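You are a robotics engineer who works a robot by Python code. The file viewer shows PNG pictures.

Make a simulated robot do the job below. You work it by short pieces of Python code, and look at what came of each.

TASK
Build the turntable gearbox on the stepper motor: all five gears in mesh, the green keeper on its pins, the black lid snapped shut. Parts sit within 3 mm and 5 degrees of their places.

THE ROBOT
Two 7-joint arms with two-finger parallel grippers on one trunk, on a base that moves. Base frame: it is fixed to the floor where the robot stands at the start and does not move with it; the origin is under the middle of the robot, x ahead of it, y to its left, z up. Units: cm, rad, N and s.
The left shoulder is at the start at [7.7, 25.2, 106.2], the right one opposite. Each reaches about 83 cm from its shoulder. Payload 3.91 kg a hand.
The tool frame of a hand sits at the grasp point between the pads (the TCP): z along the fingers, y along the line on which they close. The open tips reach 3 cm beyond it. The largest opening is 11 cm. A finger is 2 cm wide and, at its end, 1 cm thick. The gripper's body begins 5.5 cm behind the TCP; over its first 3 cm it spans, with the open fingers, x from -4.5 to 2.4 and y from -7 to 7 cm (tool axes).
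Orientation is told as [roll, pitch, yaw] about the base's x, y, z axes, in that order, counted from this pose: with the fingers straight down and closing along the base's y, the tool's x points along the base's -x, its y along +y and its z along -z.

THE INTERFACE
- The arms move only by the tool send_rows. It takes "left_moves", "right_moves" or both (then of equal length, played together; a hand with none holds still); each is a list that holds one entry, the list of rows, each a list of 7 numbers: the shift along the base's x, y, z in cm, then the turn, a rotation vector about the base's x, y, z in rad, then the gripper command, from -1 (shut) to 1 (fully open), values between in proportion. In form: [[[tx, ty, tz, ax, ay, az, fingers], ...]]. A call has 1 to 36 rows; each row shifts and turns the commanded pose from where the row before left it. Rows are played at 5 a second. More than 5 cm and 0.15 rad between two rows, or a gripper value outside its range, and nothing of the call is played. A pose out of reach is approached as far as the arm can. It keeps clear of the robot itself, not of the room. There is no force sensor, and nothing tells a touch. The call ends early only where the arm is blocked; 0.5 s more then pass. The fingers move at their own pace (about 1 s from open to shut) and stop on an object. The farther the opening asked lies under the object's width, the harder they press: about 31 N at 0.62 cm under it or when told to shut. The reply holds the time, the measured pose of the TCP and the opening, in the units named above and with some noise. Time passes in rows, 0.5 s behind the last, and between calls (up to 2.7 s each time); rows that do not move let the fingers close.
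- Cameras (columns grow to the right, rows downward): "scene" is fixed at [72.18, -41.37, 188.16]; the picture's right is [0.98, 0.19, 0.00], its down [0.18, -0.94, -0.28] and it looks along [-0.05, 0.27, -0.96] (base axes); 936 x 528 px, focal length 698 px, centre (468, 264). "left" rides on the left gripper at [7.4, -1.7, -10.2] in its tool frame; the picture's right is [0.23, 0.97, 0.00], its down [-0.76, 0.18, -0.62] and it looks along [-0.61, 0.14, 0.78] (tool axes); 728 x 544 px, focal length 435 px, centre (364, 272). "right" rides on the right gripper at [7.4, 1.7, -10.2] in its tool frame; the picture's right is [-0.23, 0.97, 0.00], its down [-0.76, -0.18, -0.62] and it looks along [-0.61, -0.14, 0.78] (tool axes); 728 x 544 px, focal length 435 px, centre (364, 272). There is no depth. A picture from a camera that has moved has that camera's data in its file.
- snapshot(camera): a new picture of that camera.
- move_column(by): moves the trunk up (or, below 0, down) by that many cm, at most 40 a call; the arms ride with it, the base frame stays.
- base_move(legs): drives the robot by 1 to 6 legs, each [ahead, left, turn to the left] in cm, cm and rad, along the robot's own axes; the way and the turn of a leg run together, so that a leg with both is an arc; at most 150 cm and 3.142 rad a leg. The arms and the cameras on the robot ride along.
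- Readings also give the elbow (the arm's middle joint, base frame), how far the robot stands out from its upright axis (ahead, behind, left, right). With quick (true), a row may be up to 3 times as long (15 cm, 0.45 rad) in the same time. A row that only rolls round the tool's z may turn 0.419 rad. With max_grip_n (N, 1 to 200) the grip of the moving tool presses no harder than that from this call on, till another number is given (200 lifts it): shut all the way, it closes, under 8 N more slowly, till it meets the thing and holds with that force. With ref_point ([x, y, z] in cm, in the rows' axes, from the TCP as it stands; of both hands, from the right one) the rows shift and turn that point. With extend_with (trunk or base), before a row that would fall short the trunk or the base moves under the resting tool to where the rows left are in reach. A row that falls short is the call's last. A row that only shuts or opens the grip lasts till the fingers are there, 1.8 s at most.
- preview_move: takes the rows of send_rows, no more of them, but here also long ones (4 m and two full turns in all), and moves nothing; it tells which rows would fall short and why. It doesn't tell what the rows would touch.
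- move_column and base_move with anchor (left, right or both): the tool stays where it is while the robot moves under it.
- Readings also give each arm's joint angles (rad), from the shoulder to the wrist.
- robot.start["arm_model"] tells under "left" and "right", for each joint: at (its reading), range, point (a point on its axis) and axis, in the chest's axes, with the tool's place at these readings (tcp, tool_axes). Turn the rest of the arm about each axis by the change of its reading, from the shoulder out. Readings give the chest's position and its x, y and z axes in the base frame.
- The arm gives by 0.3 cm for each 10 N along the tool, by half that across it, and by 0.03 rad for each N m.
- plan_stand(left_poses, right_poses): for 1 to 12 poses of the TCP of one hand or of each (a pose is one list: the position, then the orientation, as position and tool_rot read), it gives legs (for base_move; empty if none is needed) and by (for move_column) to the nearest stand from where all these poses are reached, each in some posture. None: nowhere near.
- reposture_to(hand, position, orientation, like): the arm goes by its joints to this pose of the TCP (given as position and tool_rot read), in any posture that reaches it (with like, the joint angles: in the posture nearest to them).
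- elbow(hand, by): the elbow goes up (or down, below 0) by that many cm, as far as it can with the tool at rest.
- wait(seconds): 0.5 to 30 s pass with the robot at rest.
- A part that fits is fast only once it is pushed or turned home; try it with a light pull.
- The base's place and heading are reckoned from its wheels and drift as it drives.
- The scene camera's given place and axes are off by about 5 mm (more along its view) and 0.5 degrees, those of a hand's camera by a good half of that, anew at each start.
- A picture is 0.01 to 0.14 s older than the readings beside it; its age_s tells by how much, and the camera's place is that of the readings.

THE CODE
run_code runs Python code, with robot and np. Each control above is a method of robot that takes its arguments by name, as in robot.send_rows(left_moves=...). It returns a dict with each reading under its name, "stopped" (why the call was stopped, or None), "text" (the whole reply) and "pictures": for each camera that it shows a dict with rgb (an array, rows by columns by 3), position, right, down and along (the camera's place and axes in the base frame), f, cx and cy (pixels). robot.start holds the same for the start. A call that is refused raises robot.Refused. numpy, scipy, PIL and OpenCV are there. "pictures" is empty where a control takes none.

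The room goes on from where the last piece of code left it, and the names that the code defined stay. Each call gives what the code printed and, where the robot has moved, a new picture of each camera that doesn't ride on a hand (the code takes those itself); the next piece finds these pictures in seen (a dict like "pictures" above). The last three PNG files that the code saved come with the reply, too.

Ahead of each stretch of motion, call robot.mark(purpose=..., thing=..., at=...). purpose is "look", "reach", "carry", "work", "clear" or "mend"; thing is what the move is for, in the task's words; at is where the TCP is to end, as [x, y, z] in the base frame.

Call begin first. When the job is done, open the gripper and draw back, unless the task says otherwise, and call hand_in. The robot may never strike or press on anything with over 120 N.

Request:
begin()

```text
The code runs in /workdir/runs/start0.
time_s: 0.0
left_position: [49.65, 26.65, 105.66]
left_tool_rot: [0.0, 0.001, 0.003]
left_finger_gap: 11.0
left_joint angles: [2.286, 0.831, -1.216, 1.742, -1.374, 2.011, -2.166]
left_elbow: [32.04, 47.87, 111.06]
right_position: [32.99, -15.72, 102.29]
right_tool_rot: [0.001, 0.001, 0.0]
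right_finger_gap: 11.01
right_joint angles: [2.121, 0.641, -0.972, 2.323, 1.993, -1.997, 1.773]
right_elbow: [36.2, -42.86, 107.55]
trunk travel left (down, up): [-32.5, 18.9]
robot x, y, heading: [-0.03, -0.08, -0.002]
stands out: [54.8, 31.1, 55.5, 50.7]
chest position: [6.05, -0.02, 107.35]
chest axes: [[0.8457, 0.0, -0.5337], [0.0, 1.0, 0.0], [0.5337, 0.0, 0.8457]]
at 0 s; pictures: scene
```

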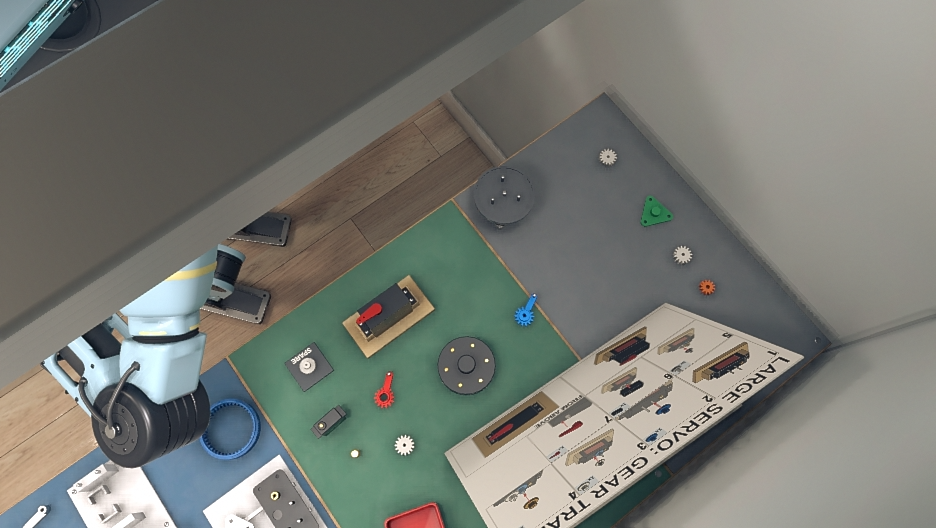

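```python
import numpy as np, cv2, os
from PIL import Image
print(robot.start.keys())
print(robot.start['text'])
print(robot.start['arm_model'])
sc=robot.start['pictures']['scene']
print({k:v for k,v in sc.items() if k!='rgb'})
Image.fromarray(sc['rgb']).resize((1872,1056),Image.LANCZOS).save('scene0.png')
l=robot.snapshot(camera='left'); r=robot.snapshot(camera='right')
print(l['text'])
Image.fromarray(l['pictures']['left']['rgb']).save('l0.png')
Image.fromarray(r['pictures']['right']['rgb']).save('r0.png')
print([m for m in dir(robot) if not m.startswith('_')])
```

```text
dict_keys(['stopped', 'text', 'time_s', 'left_position', 'left_tool_rot', 'left_finger_gap', 'left_joint angles', 'left_elbow', 'right_position', 'right_tool_rot', 'right_finger_gap', 'right_joint angles', 'right_elbow', 'trunk travel left (down, up)', 'robot x, y, heading', 'stands out', 'chest position', 'chest axes', 'pictures', 'arm_model'])
time_s: 0.0
left_position: [49.65, 26.65, 105.66]
left_tool_rot: [0.0, 0.001, 0.003]
left_finger_gap: 11.0
left_joint angles: [2.286, 0.831, -1.216, 1.742, -1.374, 2.011, -2.166]
left_elbow: [32.04, 47.87, 111.06]
right_position: [32.99, -15.72, 102.29]
right_tool_rot: [0.001, 0.001, 0.0]
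right_finger_gap: 11.01
right_joint angles: [2.121, 0.641, -0.972, 2.323, 1.993, -1.997, 1.773]
right_elbow: [36.2, -42.86, 107.55]
trunk travel left (down, up): [-32.5, 18.9]
robot x, y, heading: [-0.03, -0.08, -0.002]
stands out: [54.8, 31.1, 55.5, 50.7]
chest position: [6.05, -0.02, 107.35]
chest axes: [[0.8457, 0.0, -0.5337], [0.0, 1.0, 0.0], [0.5337, 0.0, 0.8457]]
{'left': {'at': [2.2869, 0.83025, -1.2158, 1.74149, -1.37357, 2.00992, -2.1663], 'range': [[-1.15192, 2.96706], [-0.40143, 2.56563], [-2.56563, 2.56563], [0.03491, 2.51327], [-2.86234, 2.86234], [-2.00713, 2.00713], [-3.00197, 3.00197]], 'point': [[2.0, 18.2, 0.0], [2.0, 25.2, 0.0], [7.08, 32.57, 4.42], [19.82, 47.87, 16.89], [23.47, 42.37, 24.77], [27.71, 26.72, 37.95], [30.65, 26.73, 33.3]], 'axis': [[0.0, -1.0, 0.0], [-0.6565, 0.0, 0.7543], [-0.5089, -0.7381, -0.4429], [0.8091, -0.2345, -0.5388], [-0.2031, 0.7488, -0.6309], [0.6993, 0.5619, 0.4418], [-0.534, -0.0002, 0.8455]], 'slides': [False, False, False, False, False, False, False], 'tcp': [37.86, 26.73, 21.88], 'tool_axes': [[-0.8455, -0.0012, -0.534], [-0.0011, 1.0, -0.0004], [0.534, 0.0002, -0.8455]]}, 'right': {'at': [2.12005, 0.64019, -0.9725, 2.32373, 1.99247, -1.99701, 1.77308], 'range': [[-1.15192, 2.96706], [-0.40143, 2.56563], [-2.56563, 2.56563], [0.03491, 2.51327], [-2.86234, 2.86234], [-2.00713, 2.00713], [-3.00197, 3.00197]], 'point': [[2.0, -18.2, 0.0], [2.0, -25.2, 0.0], [8.83, -31.16, 4.18], [25.15, -43.09, 16.15], [23.22, -34.27, 21.06], [15.38, -15.64, 26.33], [18.32, -15.64, 21.67]], 'axis': [[0.0, -1.0, 0.0], [0.522, 0.0, -0.8529], [0.684, -0.5974, 0.4186], [-0.7183, -0.4517, 0.5292], [-0.3751, 0.892, 0.2523], [0.8286, 0.2006, 0.5227], [0.5335, 0.0, -0.8458]], 'slides': [False, False, False, False, False, False, False], 'tcp': [25.52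, -15.64, 10.26], 'tool_axes': [[-0.8458, 0.0003, -0.5335], [0.0002, 1.0, 0.0002], [0.5335, 0.0, -0.8458]]}}
{'position': array([ 72.18, -41.37, 188.16]), 'right': array([0.9823, 0.1872, 0.    ]), 'down': array([ 0.18  , -0.9444, -0.2753]), 'along': array([-0.0515,  0.2704, -0.9614]), 'f': 698.5, 'cx': 468.0, 'cy': 264.0, 'age_s': 0.128}
taken
['Refused', 'start']
at 0 s; pictures: scene0.png, l0.png, r0.png
```

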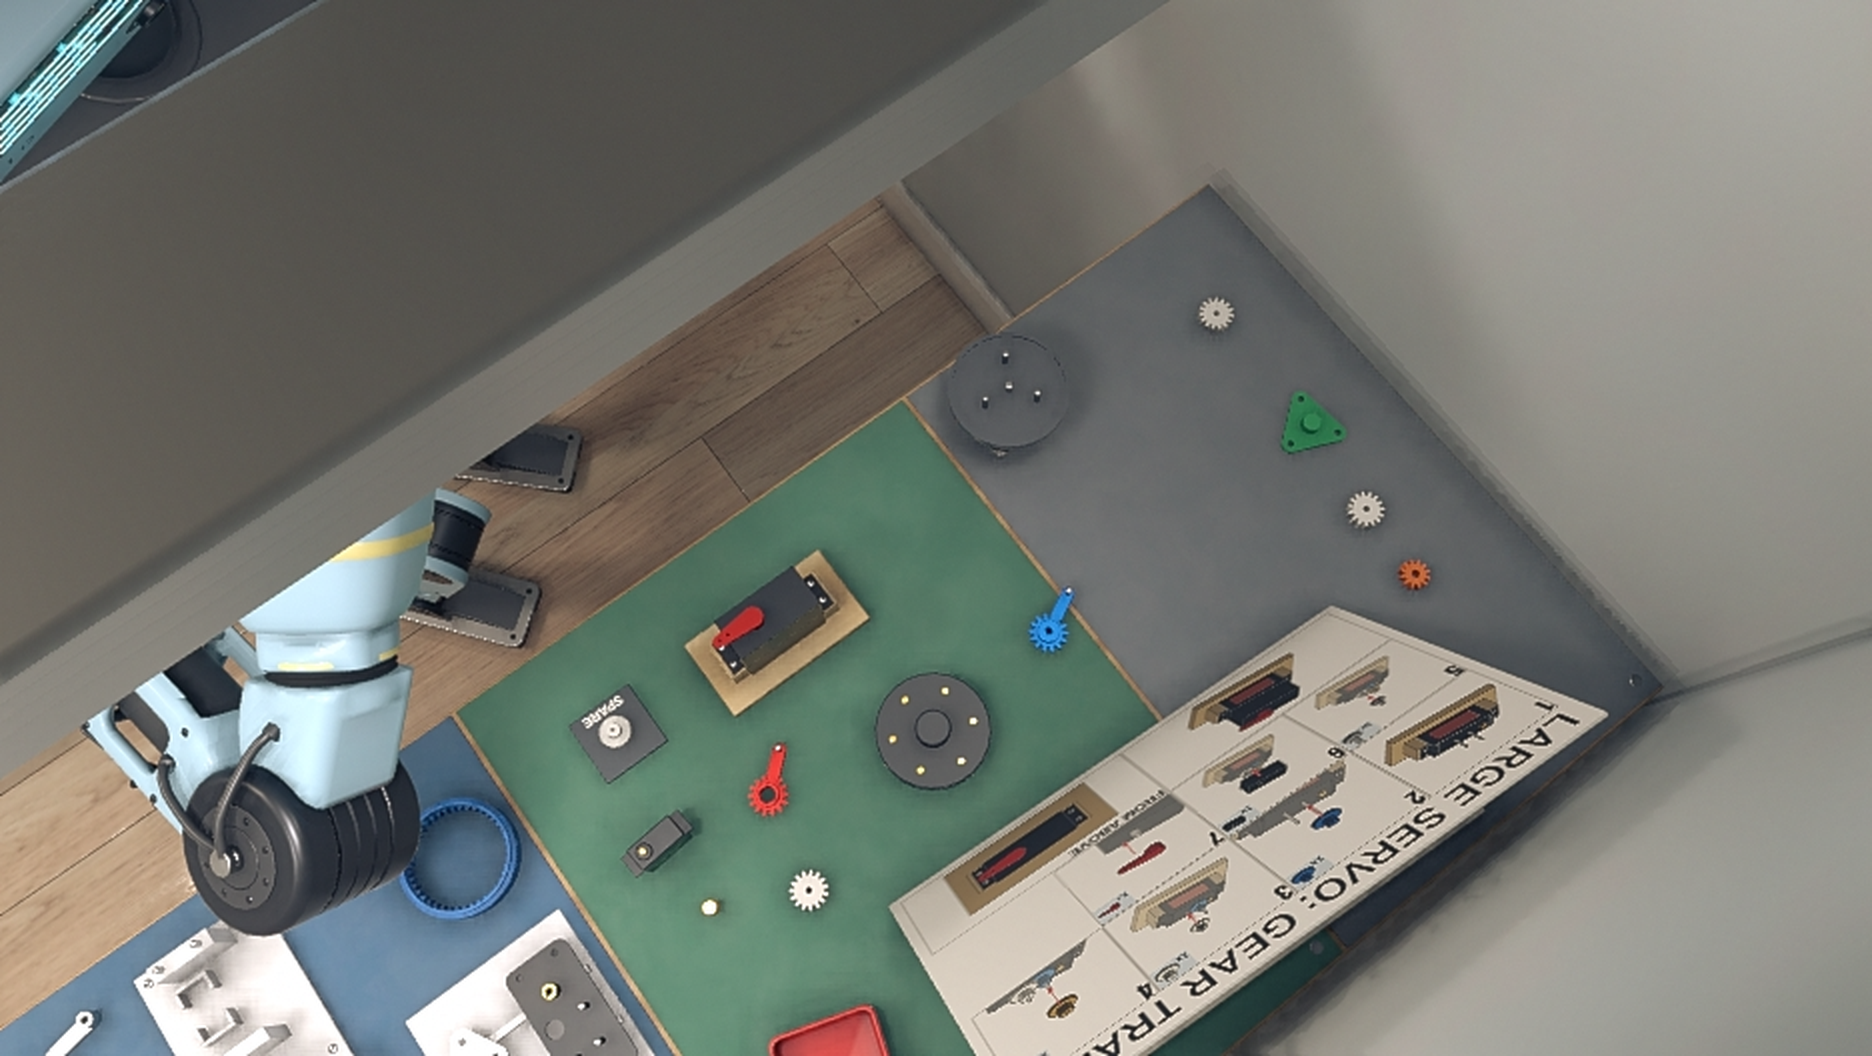

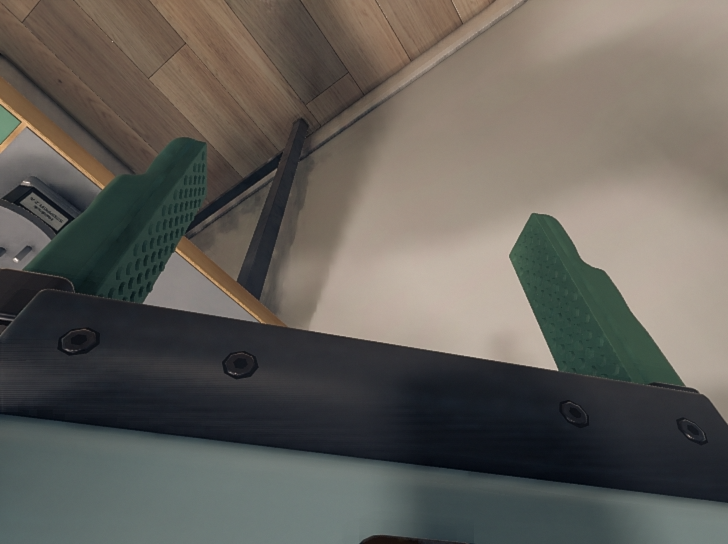

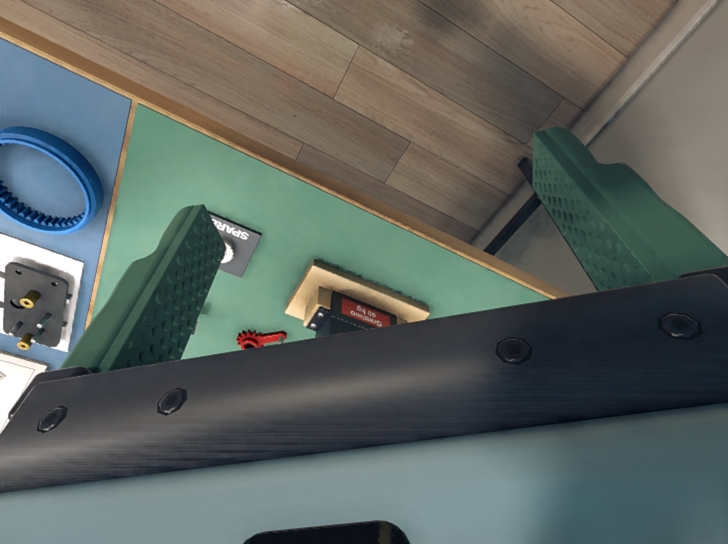

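```python
def ray(c,u,v):
    d=np.array(c['along'])+np.array(c['right'])*(u-c['cx'])/c['f']+np.array(c['down'])*(v-c['cy'])/c['f']
    return np.array(c['position'],float), d/np.linalg.norm(d)
def onz(c,u,v,z):
    o,d=ray(c,u,v); return o+d*(z-o[2])/d[2]
def proj(c,p):
    q=np.asarray(p,float)-np.array(c['position']); w=q@np.array(c['along'])
    return np.stack([c['cx']+c['f']*(q@np.array(c['right']))/w, c['cy']+c['f']*(q@np.array(c['down']))/w],-1)
def tri(obs):
    A=np.zeros((3,3));b=np.zeros(3);R=[]
    for c,u,v in obs:
        o,d=ray(c,u,v);M=np.eye(3)-np.outer(d,d);A+=M;b+=M@o;R.append((o,M))
    p=np.linalg.solve(A,b)
    return p,[np.linalg.norm(M@(p-o)) for o,M in R]
L0=l['pictures']['left'];R0=r['pictures']['right']
print({k:v for k,v in R0.items() if k!='rgb'})
print(tri([(sc,228,357),(R0,135,101)]))
print(tri([(sc,452,199.5),(L0,24,123)]))
def crop(img,x0,y0,x1,y1,s,name):
    Image.fromarray(img[y0:y1,x0:x1]).resize((int((x1-x0)*s),int((y1-y0)*s)),Image.LANCZOS).save(name)
crop(sc['rgb'],440,110,760,330,5,'a.png')
crop(sc['rgb'],180,260,560,528,4,'b.png')
im=Image.fromarray(sc['rgb'][280:528,430:830]).resize((1600,992),Image.LANCZOS).rotate(150,expand=True);im.save('c.png')
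```

```text
{'position': array([ 25.74, -13.82, 112.75]), 'right': array([ 0.2268,  0.974 , -0.001 ]), 'down': array([ 0.7622, -0.1768,  0.6229]), 'along': array([ 0.6064, -0.142 , -0.7824]), 'f': 435.1, 'cx': 364.0, 'cy': 272.0, 'age_s': 0.097}
(array([ 32.07420734, -32.76482342,  79.14000003]), [np.float64(0.2792699409689205), np.float64(0.2792699409689141)])
(array([61.69248212, -0.09418711, 78.96032772]), [np.float64(0.10054723939527502), np.float64(0.10054723939529243)])
at 0 s; pictures: a.png, b.png, c.png
```

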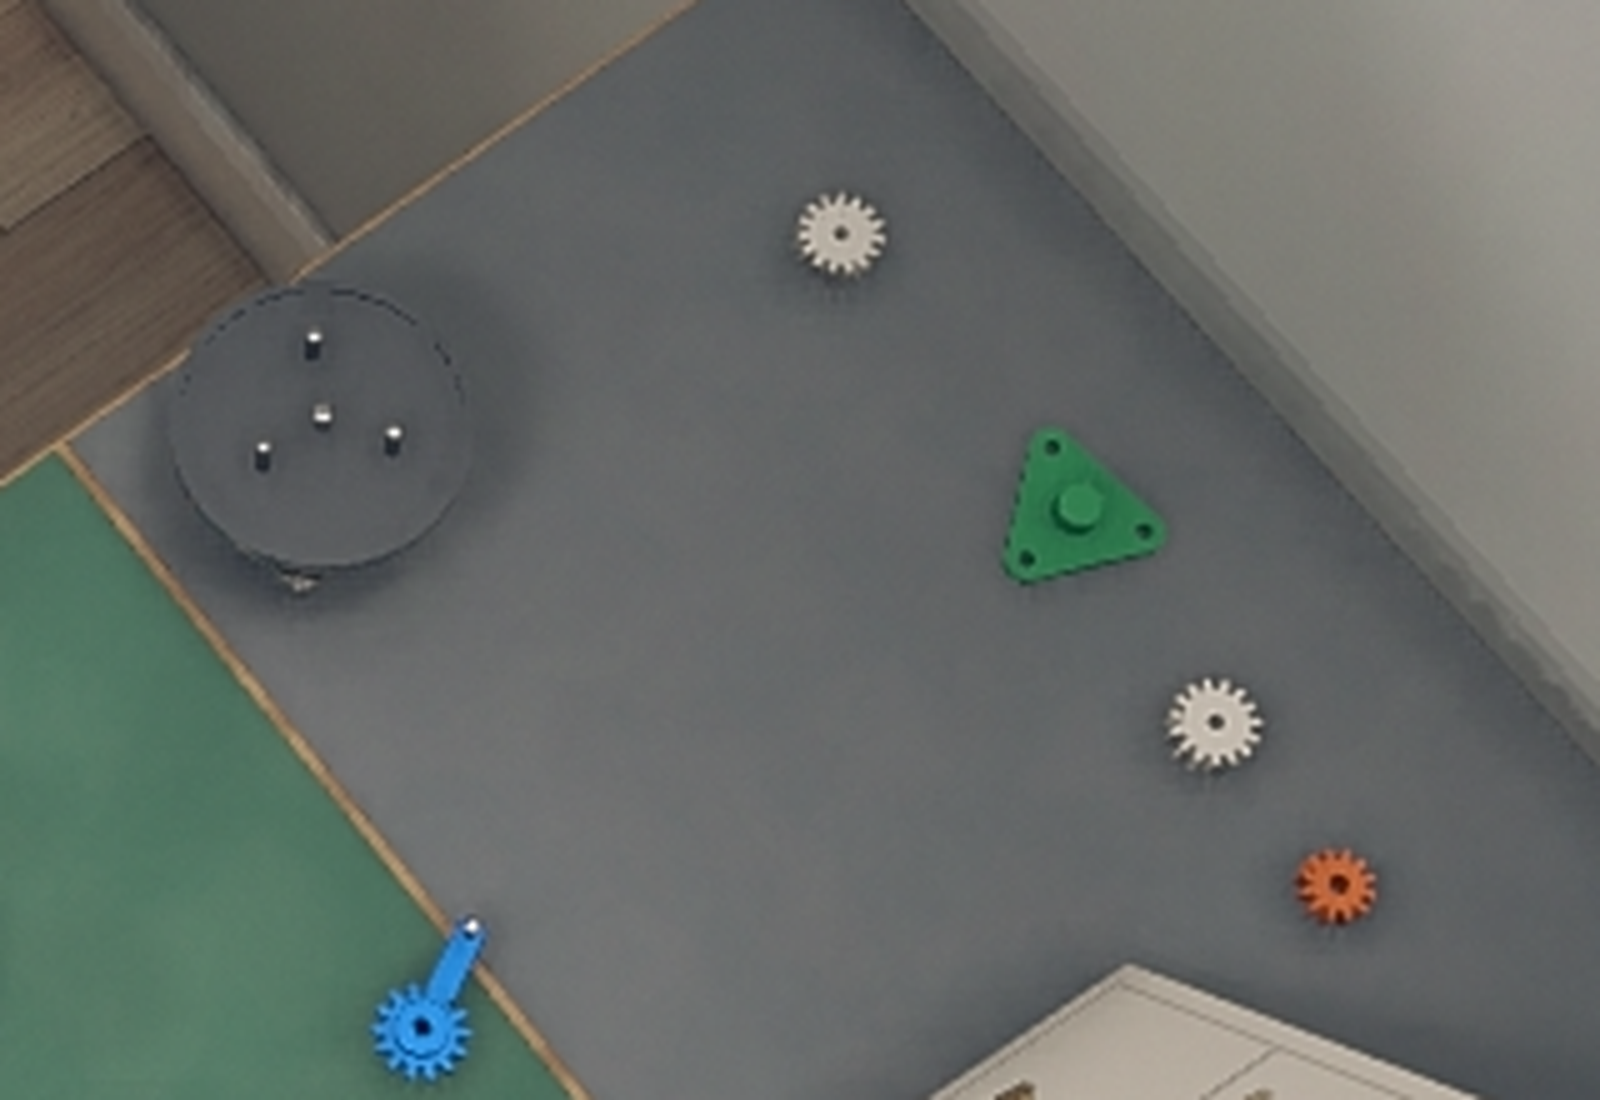

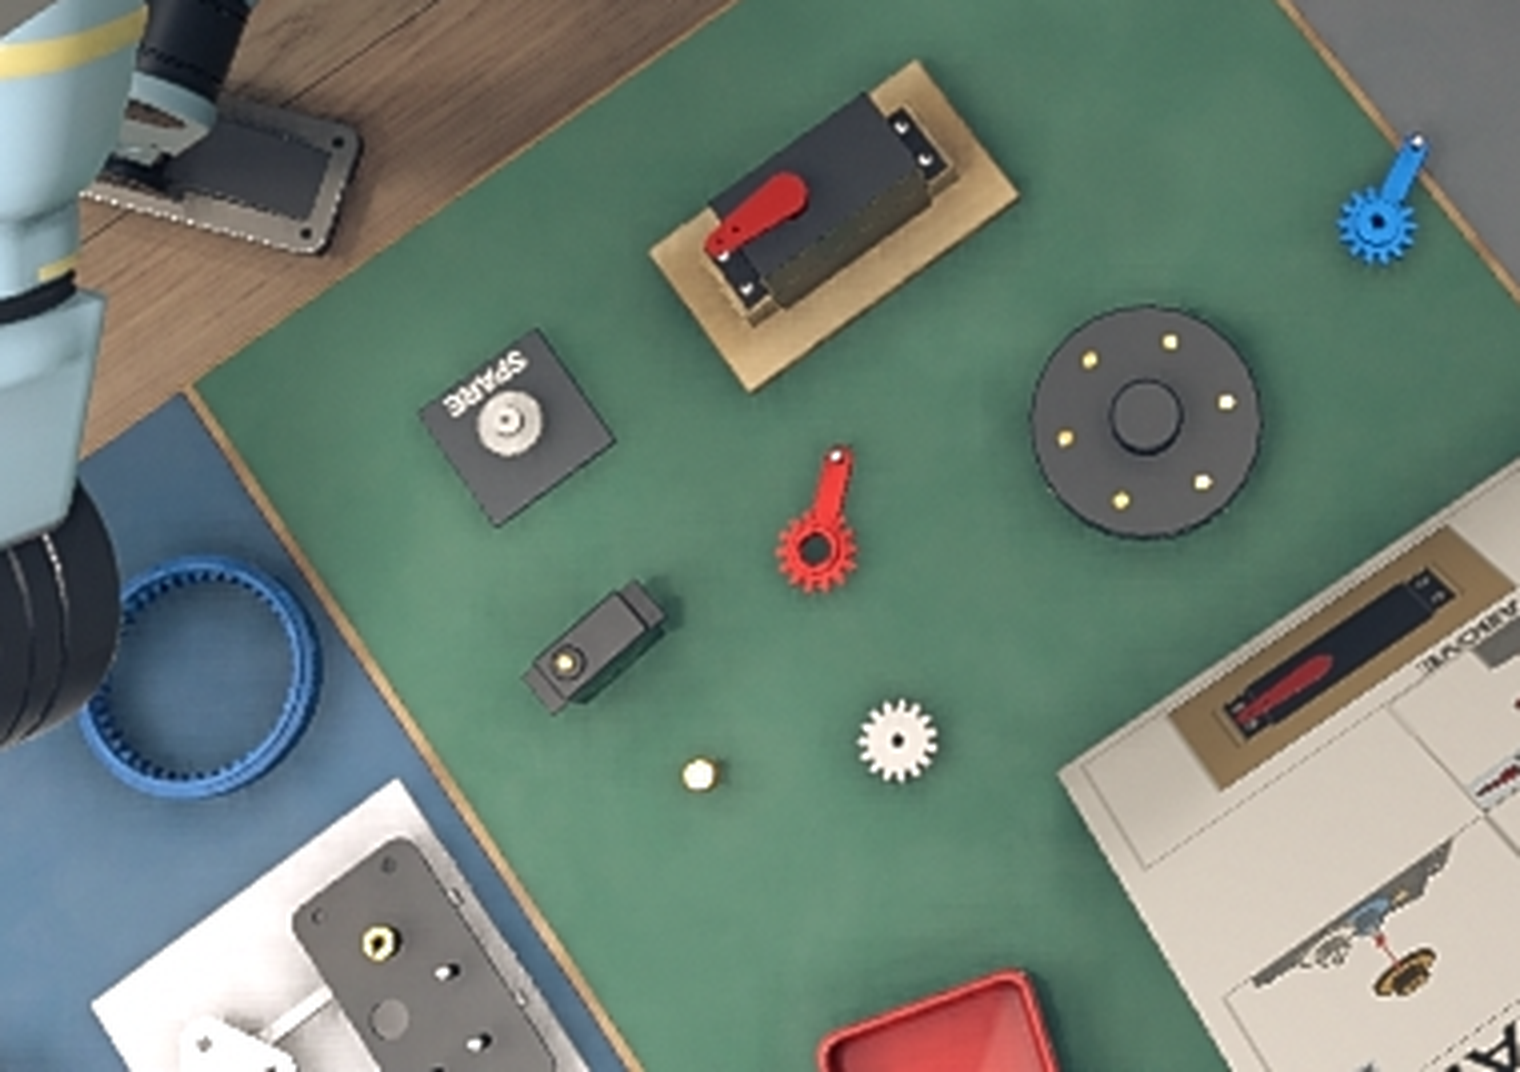

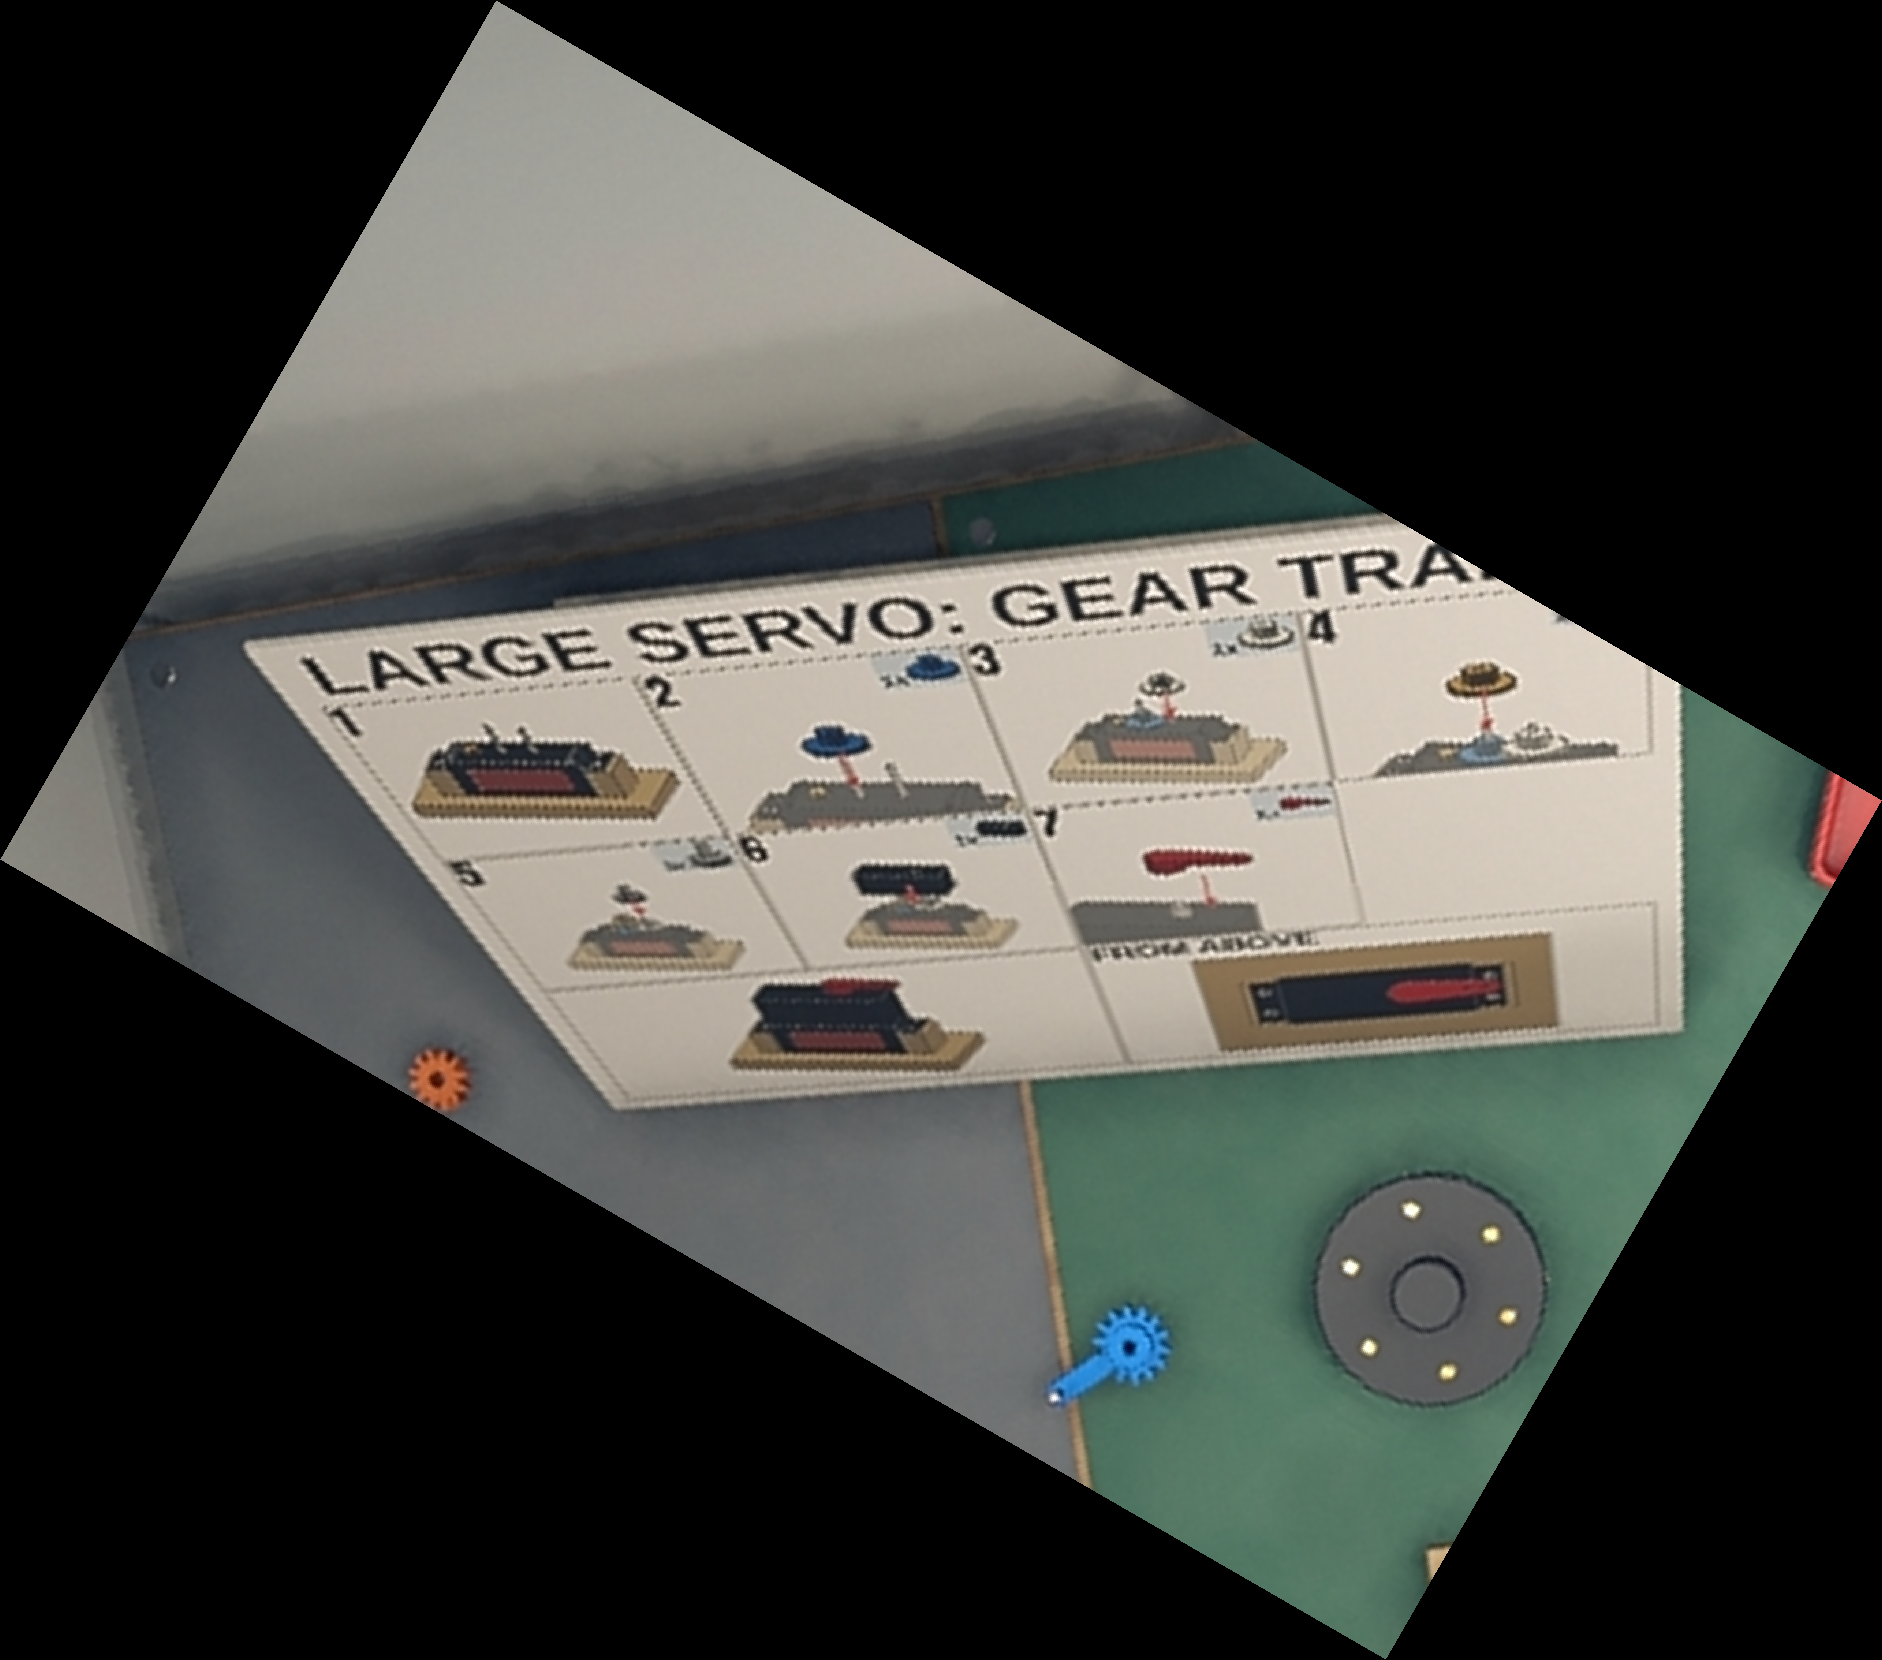

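```python
ZT=79.0
pts={'plate':(504.4,195.5,85),'w1':(608.3,156.7,80),'w2':(683.1,254.4,80),'sun':(707.7,286.8,80),'keeper':(655.8,211.3,81),'w3':(404.4,445,80),'lid':(466.7,364.5,81),'ring':(229.5,429,81),
'cornerFL':(605.5,92.5,79),'cornerBL':(832,345,79),'cardBL':(666,303,79),'cardBR':(445,453,79),'servo':(388,313,82),'blue':(524,316,80),'red':(384,397,80),'spare':(308,366,80),'brass':(355,454,80),'smallservo':(328,421,80)}
e1=np.array([61.69-32.07,-0.09+32.76]);e1/=np.linalg.norm(e1);n1=np.array([e1[1],-e1[0]])
print(e1,n1,np.degrees(np.arctan2(n1[1],n1[0])))
for k,(u,v,z) in pts.items():
    p=onz(sc,u,v,z);print(k,p.round(1),'ahead %.1f left %.1f'%(p[:2]@n1,p[:2]@e1))
for u,v in [(228,357),(452,199.5),(605.5,92.5),(0,500)]:
    p=onz(sc,u,v,79);print(p.round(1),'ahead %.1f left %.1f'%(p[:2]@n1,p[:2]@e1))
def ortho(c,ctr,half,z,ppc,ang=0):
    # picture up = direction ang
    n=int(2*half*ppc);g=(np.arange(n)+0.5)/ppc-half
    A,Bq=np.meshgrid(g,g)
    up=np.array([np.cos(ang),np.sin(ang)]);rt=np.array([np.sin(ang),-np.cos(ang)])
    P=np.zeros((n,n,3));P[...,0]=ctr[0]+A*rt[0]-Bq*up[0];P[...,1]=ctr[1]+A*rt[1]-Bq*up[1];P[...,2]=z
    uv=proj(c,P).astype(np.float32)
    return cv2.remap(c['rgb'],uv[...,0]-0.5,uv[...,1]-0.5,cv2.INTER_CUBIC)
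ang=np.arctan2(n1[1],n1[0])
Image.fromarray(ortho(sc,(60,-20),70,79,9,ang)).save('a.png')
```

```text
[0.67167894 0.74084236] [ 0.74084236 -0.67167894] -42.19677844629435
plate [70.2 -0.2 85. ] ahead 52.1 left 47.0
w1 [86.1 11.9 80. ] ahead 55.7 left 66.7
w2 [100.2  -2.9  80. ] ahead 76.2 left 65.2
sun [104.7  -7.5  80. ] ahead 82.6 left 64.7
keeper [94.9  3.3 81. ] ahead 68.1 left 66.1
w3 [ 62.3 -40.5  80. ] ahead 73.3 left 11.9
lid [ 69.2 -27.   81. ] ahead 69.4 left 26.5
ring [ 36.2 -43.1  81. ] ahead 55.8 left -7.6
cornerFL [84.1 24.5 79. ] ahead 45.9 left 74.6
cornerBL [125.1 -13.   79. ] ahead 101.4 left 74.4
cardBL [ 98.7 -11.1  79. ] ahead 80.6 left 58.0
cardBR [ 68.5 -40.5  79. ] ahead 77.9 left 16.0
servo [ 55.8 -21.6  82. ] ahead 55.8 left 21.5
blue [ 76.7 -17.7  80. ] ahead 68.7 left 38.4
red [ 57.7 -34.1  80. ] ahead 65.7 left 13.5
spare [ 45.2 -31.7  80. ] ahead 54.7 left 6.9
brass [ 55.3 -43.1  80. ] ahead 70.0 left 5.2
smallservo [ 50.2 -39.2  80. ] ahead 63.5 left 4.7
[ 32.3 -32.6  79. ] ahead 45.8 left -2.5
[61.6 -0.2 79. ] ahead 45.8 left 41.3
[84.1 24.5 79. ] ahead 45.9 left 74.6
[  5.  -59.4  79. ] ahead 43.6 left -40.6
at 0 s; pictures: a.png
```

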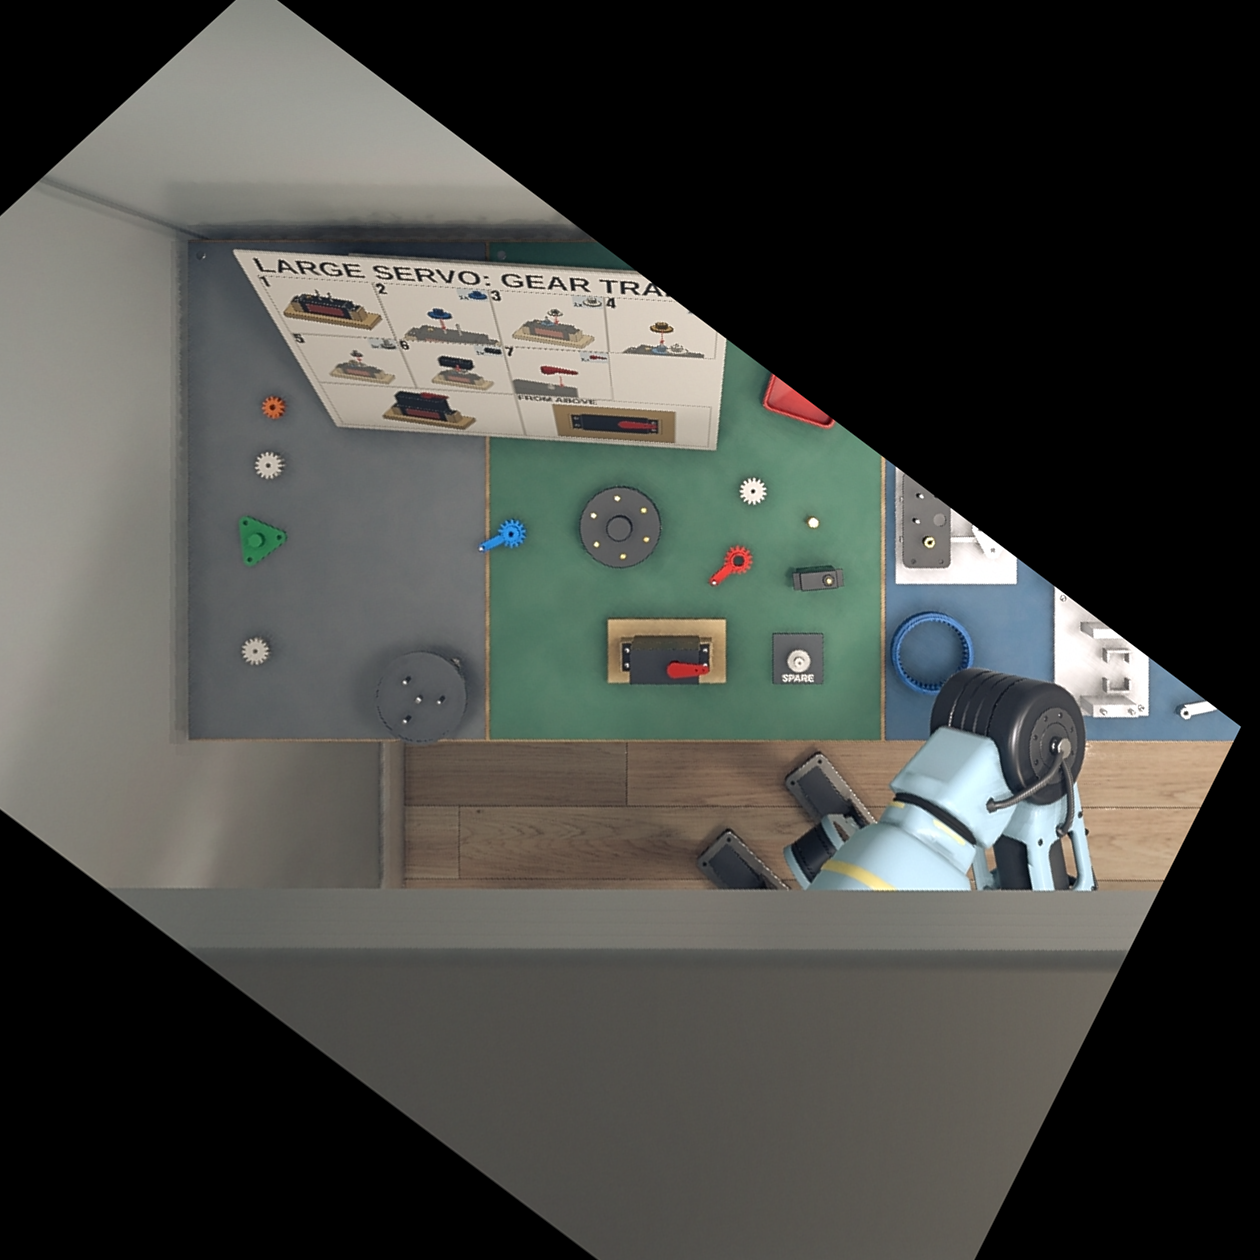

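```python
print(l.keys())
def toB(p): p=np.asarray(p,float); return np.array([p[:2]@n1,p[:2]@e1,p[2]])
def frB(a,lf,z): q=a*n1+lf*e1; return np.array([q[0],q[1],z])
for nm,(u,v,z) in {'basebd top':(451,91,8),'basebd top2':(506,158,8),'basebd bot':(441,100,0),'toeL':(291,217,2),'toeL2':(286,245,2),'toeR':(269,292,2),'toeR2':(261,322,2),'occ far':(0,92,79),'occ far2':(160,0,79),'head':(40,30,125),'corner':(936,313,100),'cardTL':(803,356,103)}.items():
    p=onz(sc,u,v,z);print(nm,p.round(1),toB(p).round(1))
print(toB(sc['position']))
# wall baseboard from left camera
for u,v,z in [(305,152,8),(525,2,8),(310,135,0),(490,5,0)]:
    print(toB(onz(L0,u,v,z)).round(1))
def pose(a,lf,z,yawB): return list(frB(a,lf,z).round(1))+[0,0,round(np.radians(yawB)+ang,3)]
P=[pose(82.6,64.7,82.3,90),pose(82.6,64.7,92,90),pose(76.2,65.2,82.3,90),pose(55.7,66.7,82.3,90),pose(52.1,47,89,0),pose(52.1,47,98,0),pose(73.3,11.9,82.3,0),pose(69.4,26.5,84,0),pose(55.8,-7.6,82.3,0)]
P=[[float(x) for x in p] for p in P]
for kw in ['left_poses','right_poses']:
    try:
        res=robot.plan_stand(**{kw:P});print(kw,res['text'])
    except Exception as e: print(kw,e)
```

```text
dict_keys(['stopped', 'text', 'taken', 'pictures'])
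basebd top [48.  59.4  8. ] [-4.4 76.3  8. ]
basebd top2 [67.2 41.7  8. ] [21.8 76.   8. ]
basebd bot [44.5 60.4  0. ] [-7.6 74.6  0. ]
toeL [10.5 15.2  2. ] [-2.4 18.3  2. ]
toeL2 [11.2  6.9  2. ] [ 3.7 12.6  2. ]
toeR [10.1 -7.1  2. ] [12.2  1.6  2. ]
toeR2 [ 10.2 -15.6   2. ] [18.  -4.7  2. ]
occ far [-19.9   4.7  79. ] [-17.9  -9.9  79. ]
occ far2 [ 1.8 28.  79. ] [-17.5  22.   79. ]
head [ 20.3  -7.1 125. ] [ 19.8   8.4 125. ]
corner [127.8 -11.7 100. ] [102.6  77.2 100. ]
cardTL [110.  -21.2 103. ] [ 95.8  58.2 103. ]
[ 81.26135937  17.83313696 188.16      ]
[53.3 76.1  8. ]
[-6.3 76.9  8. ]
[52.  75.3 -0. ]
[-1.  75.1  0. ]
left_poses legs: [[22.5, -15.0, 0.0], [0.0, 0.0, -1.047]]
by: -10.0
right_poses legs: [[30.0, 15.0, 0.0], [0.0, 0.0, 0.524]]
by: -20.0
at 0 s; pictures: scene
```

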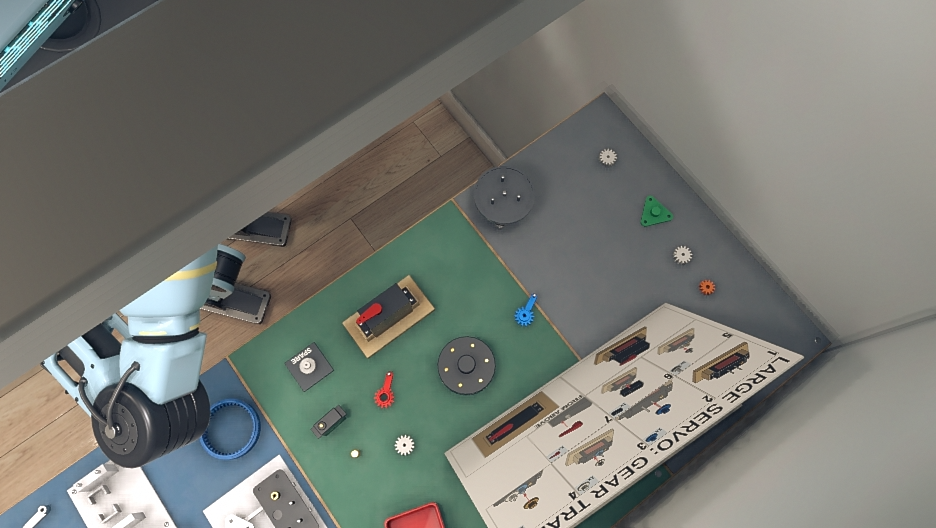

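```python
from scipy.spatial.transform import Rotation as Rot
from scipy.optimize import least_squares
AM=robot.start['arm_model']
R_DOWN=np.diag([-1.,1,-1])
def Rz(a): return Rot.from_rotvec([0,0,a]).as_matrix()
def rpy2R(rpy): return Rot.from_euler('xyz',rpy).as_matrix()@R_DOWN
def fk(side,q):
    m=AM[side];R=np.eye(3);t=np.zeros(3);P=[];AX=[]
    for i in range(7):
        a=np.array(m['axis'][i]);a/=np.linalg.norm(a);p=np.array(m['point'][i])
        P.append(R@p+t);AX.append(R@a)
        Ri=Rot.from_rotvec(a*(q[i]-m['at'][i])).as_matrix()
        t=t+R@(p-Ri@p);R=R@Ri
    return R@np.array(m['tcp'])+t,R@np.array(m['tool_axes']).T,np.array(P),np.array(AX)
C0=np.array(robot.start['chest position']);CA0=np.array(robot.start['chest axes']).T
p,R,P_,_=fk('left',robot.start['left_joint angles']);print(C0+CA0@p,(CA0@R).round(3),(C0+(CA0@P_.T).T).round(1))
def ik(side,pc,Rc,q0,extra=None):
    rg=np.array(AM[side]['range'])
    def f(q):
        p,R,P,_=fk(side,q)
        r=list(p-pc)+list(20*Rot.from_matrix(R@Rc.T).as_rotvec())
        r+=list(0.02*(q-q0))
        if extra is not None: r+=extra(q,P)
        return r
    s=least_squares(f,np.clip(q0,rg[:,0]+1e-3,rg[:,1]-1e-3),bounds=(rg[:,0],rg[:,1]))
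    return s.x,np.linalg.norm(s.fun[:6])
T={'sun':(82.6,64.7,82.3,80),'sunUp':(78,62,95,80),'w1':(55.7,66.7,82.3,90),'keeper':(68.1,66.1,83,90),'motor':(52.1,47,89,90),'motorUp':(52.1,47,98,90),'w3':(73.3,11.9,82.3,20),'lid':(69.4,26.5,84,20),'ring':(55.8,-7.6,82.3,0)}
def evalstand(a0,l0,hB,ez=(100,110)):
    h=np.radians(hB)+ang;o=frB(a0,l0,0);C=o+Rz(h)@C0;CA=Rz(h)@CA0
    print('stand',a0,l0,hB,'shoulder',toB(C+CA@np.array([2,25.2,0])).round(1),'right hand',toB(o+Rz(h)@np.array(robot.start['right_position'])).round(1))
    for k,(a,lf,z,y) in T.items():
        for e in ez:
            pc=CA.T@(frB(a,lf,z)-C);Rc=CA.T@Rz(np.radians(y)+ang)@R_DOWN
            q,err=ik('left',pc,Rc,np.array([1.5,1.2,-1.2,1.7,-1.2,1.5,-1.0]),lambda q,P:[0.05*((C+CA@P[3])[2]-e)])
            P=fk('left',q)[2]
            print('  ',k,e,'err %.2f'%err,q.round(2),'elbow',toB(C+CA@P[3]).round(0))
evalstand(25,2,-20,(105,))
evalstand(28,0,-10,(105,))
evalstand(22,4,-30,(105,))
res=robot.preview_move(left_moves=[[[0,0,-10,0,0,0,1]]]);print(res['text'])
```

```text
[ 49.72934727  26.75612094 105.60196049] [[-1.    -0.002 -0.001]
 [-0.002  1.     0.002]
 [ 0.001  0.002 -1.   ]] [[  7.7  18.2 106.3]
 [  7.7  25.2 106.3]
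 [ 14.4  32.6 107.3]
 [ 31.8  47.9 111. ]
 [ 39.1  42.4 115.7]
 [ 49.7  26.7 124.6]
 [ 49.7  26.7 119.1]]
stand 25 2 -20 shoulder [ 40.9  23.  106.3] right hand [ 50.6 -24.1 102.3]
   sun 105 err 0.00 [ 2.6   1.61 -2.19  0.99 -1.5   1.44 -2.01] elbow [ 54.  54. 105.]
   sunUp 105 err 0.00 [ 2.49  1.76 -1.58  1.31 -1.73  1.88 -1.87] elbow [ 49.  55. 105.]
   w1 105 err 0.00 [ 2.17  2.41 -1.72  1.72 -1.62  1.45 -1.91] elbow [ 28.  54. 105.]
   keeper 105 err 0.00 [ 2.2   2.07 -1.72  1.49 -1.59  1.47 -1.8 ] elbow [ 39.  56. 105.]
   motor 105 err 0.94 [ 2.45  2.57 -1.54  2.47 -1.58  1.94 -1.32] elbow [24. 51. 98.]
   motorUp 105 err 0.00 [ 2.23  2.53 -1.15  2.41 -1.26  1.94 -1.3 ] elbow [ 24.  52. 105.]
   w3 105 err 0.00 [ 2.08  1.05 -1.68  2.19 -1.68  1.46 -1.29] elbow [ 68.  42. 105.]
   lid 105 err 0.00 [ 2.96  1.59 -2.52  2.4  -1.67  1.5  -1.63] elbow [ 55.  53. 105.]
   ring 105 err 0.00 [ 2.11  0.26 -1.72  2.2  -1.68  1.46 -0.85] elbow [ 74.  17. 105.]
stand 28 0 -10 shoulder [ 40.   23.5 106.3] right hand [ 57.8 -21.2 102.3]
   sun 105 err 0.00 [ 1.97  1.4  -1.54  0.96 -1.52  1.45 -2.01] elbow [ 54.  54. 105.]
   sunUp 105 err 0.00 [ 2.04  1.57 -1.23  1.3  -1.64  1.81 -1.86] elbow [ 49.  56. 107.]
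   w1 105 err 0.00 [ 2.18  2.22 -1.73  1.72 -1.62  1.45 -1.88] elbow [ 28.  54. 105.]
   keeper 105 err 0.00 [ 2.23  1.87 -1.76  1.48 -1.59  1.47 -1.78] elbow [ 39.  57. 105.]
   motor 105 err 0.00 [ 2.2   2.42 -1.52  2.48 -1.53  1.66 -1.33] elbow [ 22.  51. 105.]
   motorUp 105 err 0.00 [ 2.25  2.32 -1.18  2.41 -1.26  1.94 -1.26] elbow [ 24.  53. 105.]
   w3 105 err 0.00 [ 2.1   0.85 -1.69  2.16 -1.68  1.46 -1.31] elbow [ 68.  42. 105.]
   lid 105 err 0.00 [ 1.98  1.38 -1.53  2.37 -1.67  1.52 -1.63] elbow [ 55.  53. 105.]
   ring 105 err 0.00 [ 2.11  0.09 -1.72  2.17 -1.68  1.46 -0.88] elbow [ 73.  18. 105.]
stand 22 4 -30 shoulder [ 41.3  21.9 106.3] right hand [ 42.7 -26.1 102.3]
   sun 105 err 0.00 [ 2.25  1.78 -1.83  0.95 -1.51  1.44 -2.05] elbow [ 54.  53. 105.]
   sunUp 105 err 0.00 [ 2.33  1.94 -1.4   1.28 -1.74  1.88 -1.91] elbow [ 49.  54. 105.]
   w1 105 err 0.05 [ 2.07  2.57 -1.74  1.68 -1.54  1.37 -1.95] elbow [ 29.  53. 107.]
   keeper 105 err 0.00 [ 2.18  2.24 -1.7   1.45 -1.59  1.47 -1.83] elbow [ 39.  55. 105.]
   motor 105 err 4.71 [ 2.39  2.57 -1.51  2.39 -1.55  2.01 -1.22] elbow [ 30.  53. 100.]
   motorUp 105 err 3.31 [ 2.22  2.57 -1.15  2.35 -1.27  2.01 -1.22] elbow [ 29.  53. 105.]
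   w3 105 err 0.00 [ 2.05  1.26 -1.65  2.22 -1.69  1.46 -1.3 ] elbow [ 68.  42. 105.]
   lid 105 err 0.00 [ 2.25  1.81 -1.8   2.41 -1.67  1.51 -1.66] elbow [ 54.  53. 105.]
   ring 105 err 0.00 [ 2.11  0.46 -1.72  2.24 -1.69  1.46 -0.83] elbow [ 74.  17. 105.]
every row is in reach
at 0 s; pictures: scene
```

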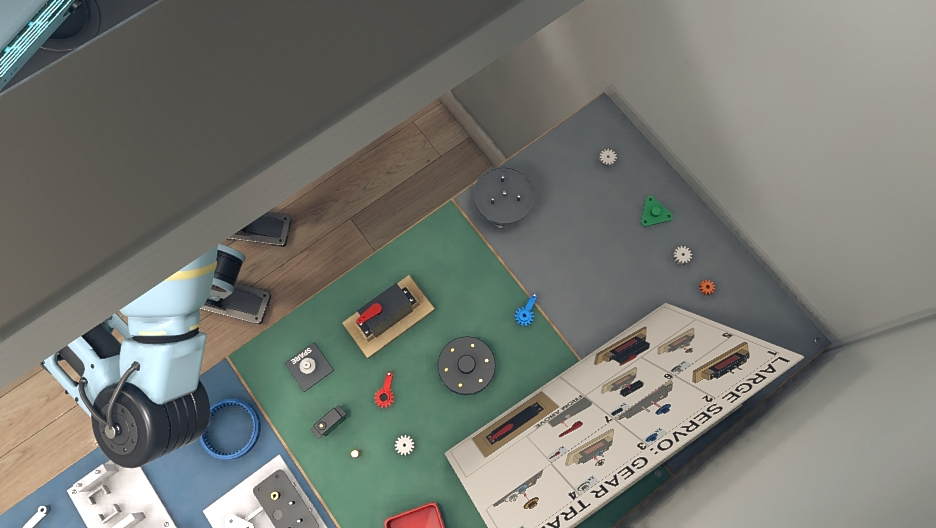

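```python
LOG=[]   # every hand picture with its reading
def shot(name,res=None,cam='left',save=True):
    s=robot.snapshot(camera=cam)['pictures'][cam]
    s=dict(s);s['name']=name;s['res']={k:v for k,v in (res or {}).items() if k not in('pictures','text')}
    LOG.append(s);PIC[name]=s
    if save: Image.fromarray(s['rgb']).save(name+'.png')
    return s
PIC={'L0':L0,'R0':R0,'sc0':sc}
robot.mark(purpose='reach',thing='orange sun gear',at=[104.7,-7.5,82.3])
res=robot.base_move(legs=[[25.3*0.36,-6.1*0.36,-0.998*0.36]])
print(res['text'])
s=shot('m1',res)
print({k:v for k,v in s.items() if k not in('rgb','res')})
```

```text
time_s: 1.8
left_position: [64.5, 3.98, 105.57]
left_tool_rot: [-0.001, -0.001, -0.356]
left_finger_gap: 11.0
left_joint angles: [2.286, 0.831, -1.216, 1.742, -1.374, 2.011, -2.166]
left_elbow: [55.15, 29.63, 110.97]
right_position: [34.07, -29.95, 102.34]
right_tool_rot: [0.001, 0.001, -0.358]
right_finger_gap: 11.01
right_joint angles: [2.121, 0.641, -0.972, 2.323, 1.993, -1.997, 1.773]
right_elbow: [27.22, -56.78, 107.35]
trunk travel left (down, up): [-32.5, 18.9]
robot x, y, heading: [8.64, -4.03, -0.358]
stands out: [54.9, 31.1, 55.5, 50.7]
chest position: [14.14, -5.83, 107.35]
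chest axes: [[0.792, -0.2962, -0.5338], [0.3504, 0.9366, 0.0002], [0.4999, -0.1872, 0.8456]]
{'position': array([ 56.97,   4.99, 115.78]), 'right': array([0.1282, 0.9918, 0.0013]), 'down': array([ 0.7753, -0.101 ,  0.6235]), 'along': array([ 0.6185, -0.079 , -0.7818]), 'f': 435.1, 'cx': 364.0, 'cy': 272.0, 'age_s': 0.116, 'name': 'm1'}
at 2 s; pictures: scene, m1.png
```

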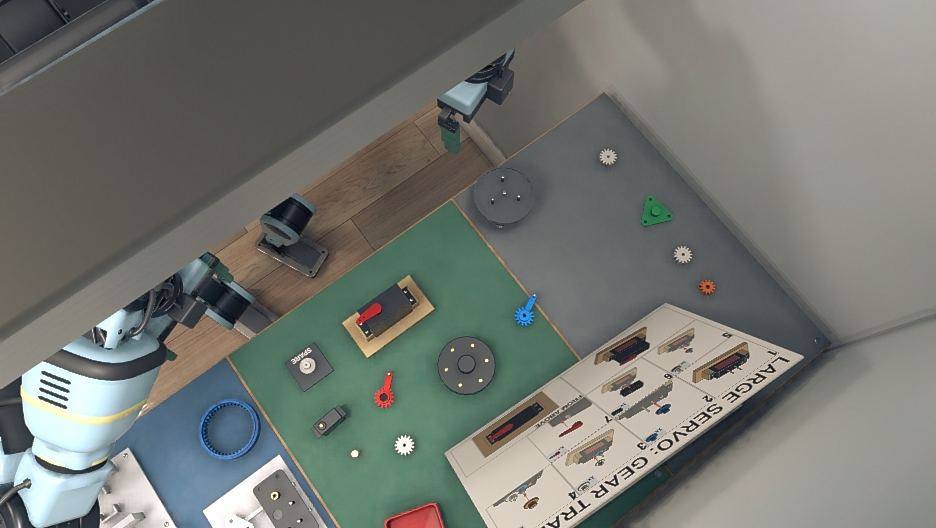

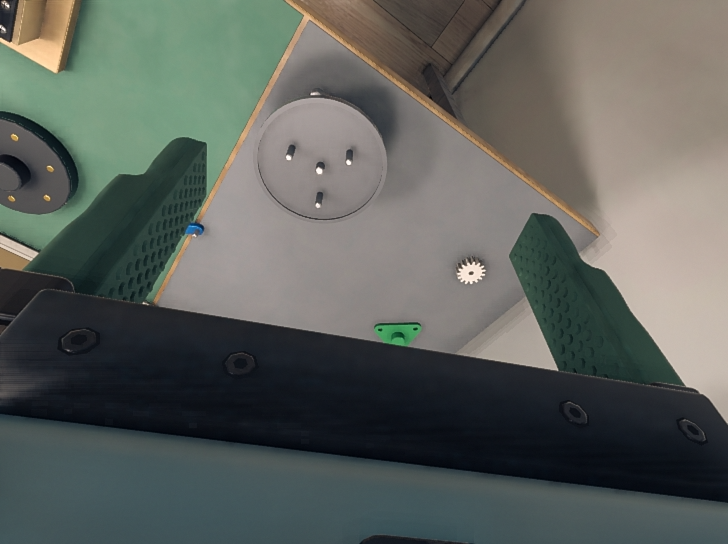

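```python
m1=PIC['m1']
crop(m1['rgb'],245,80,405,230,8,'a.png')
crop(m1['rgb'],360,240,500,360,8,'b.png')
sc1=seen['scene']
crop(sc1['rgb'],420,30,560,240,6,'c.png')
```

```text
at 2 s; pictures: a.png, b.png, c.png
```

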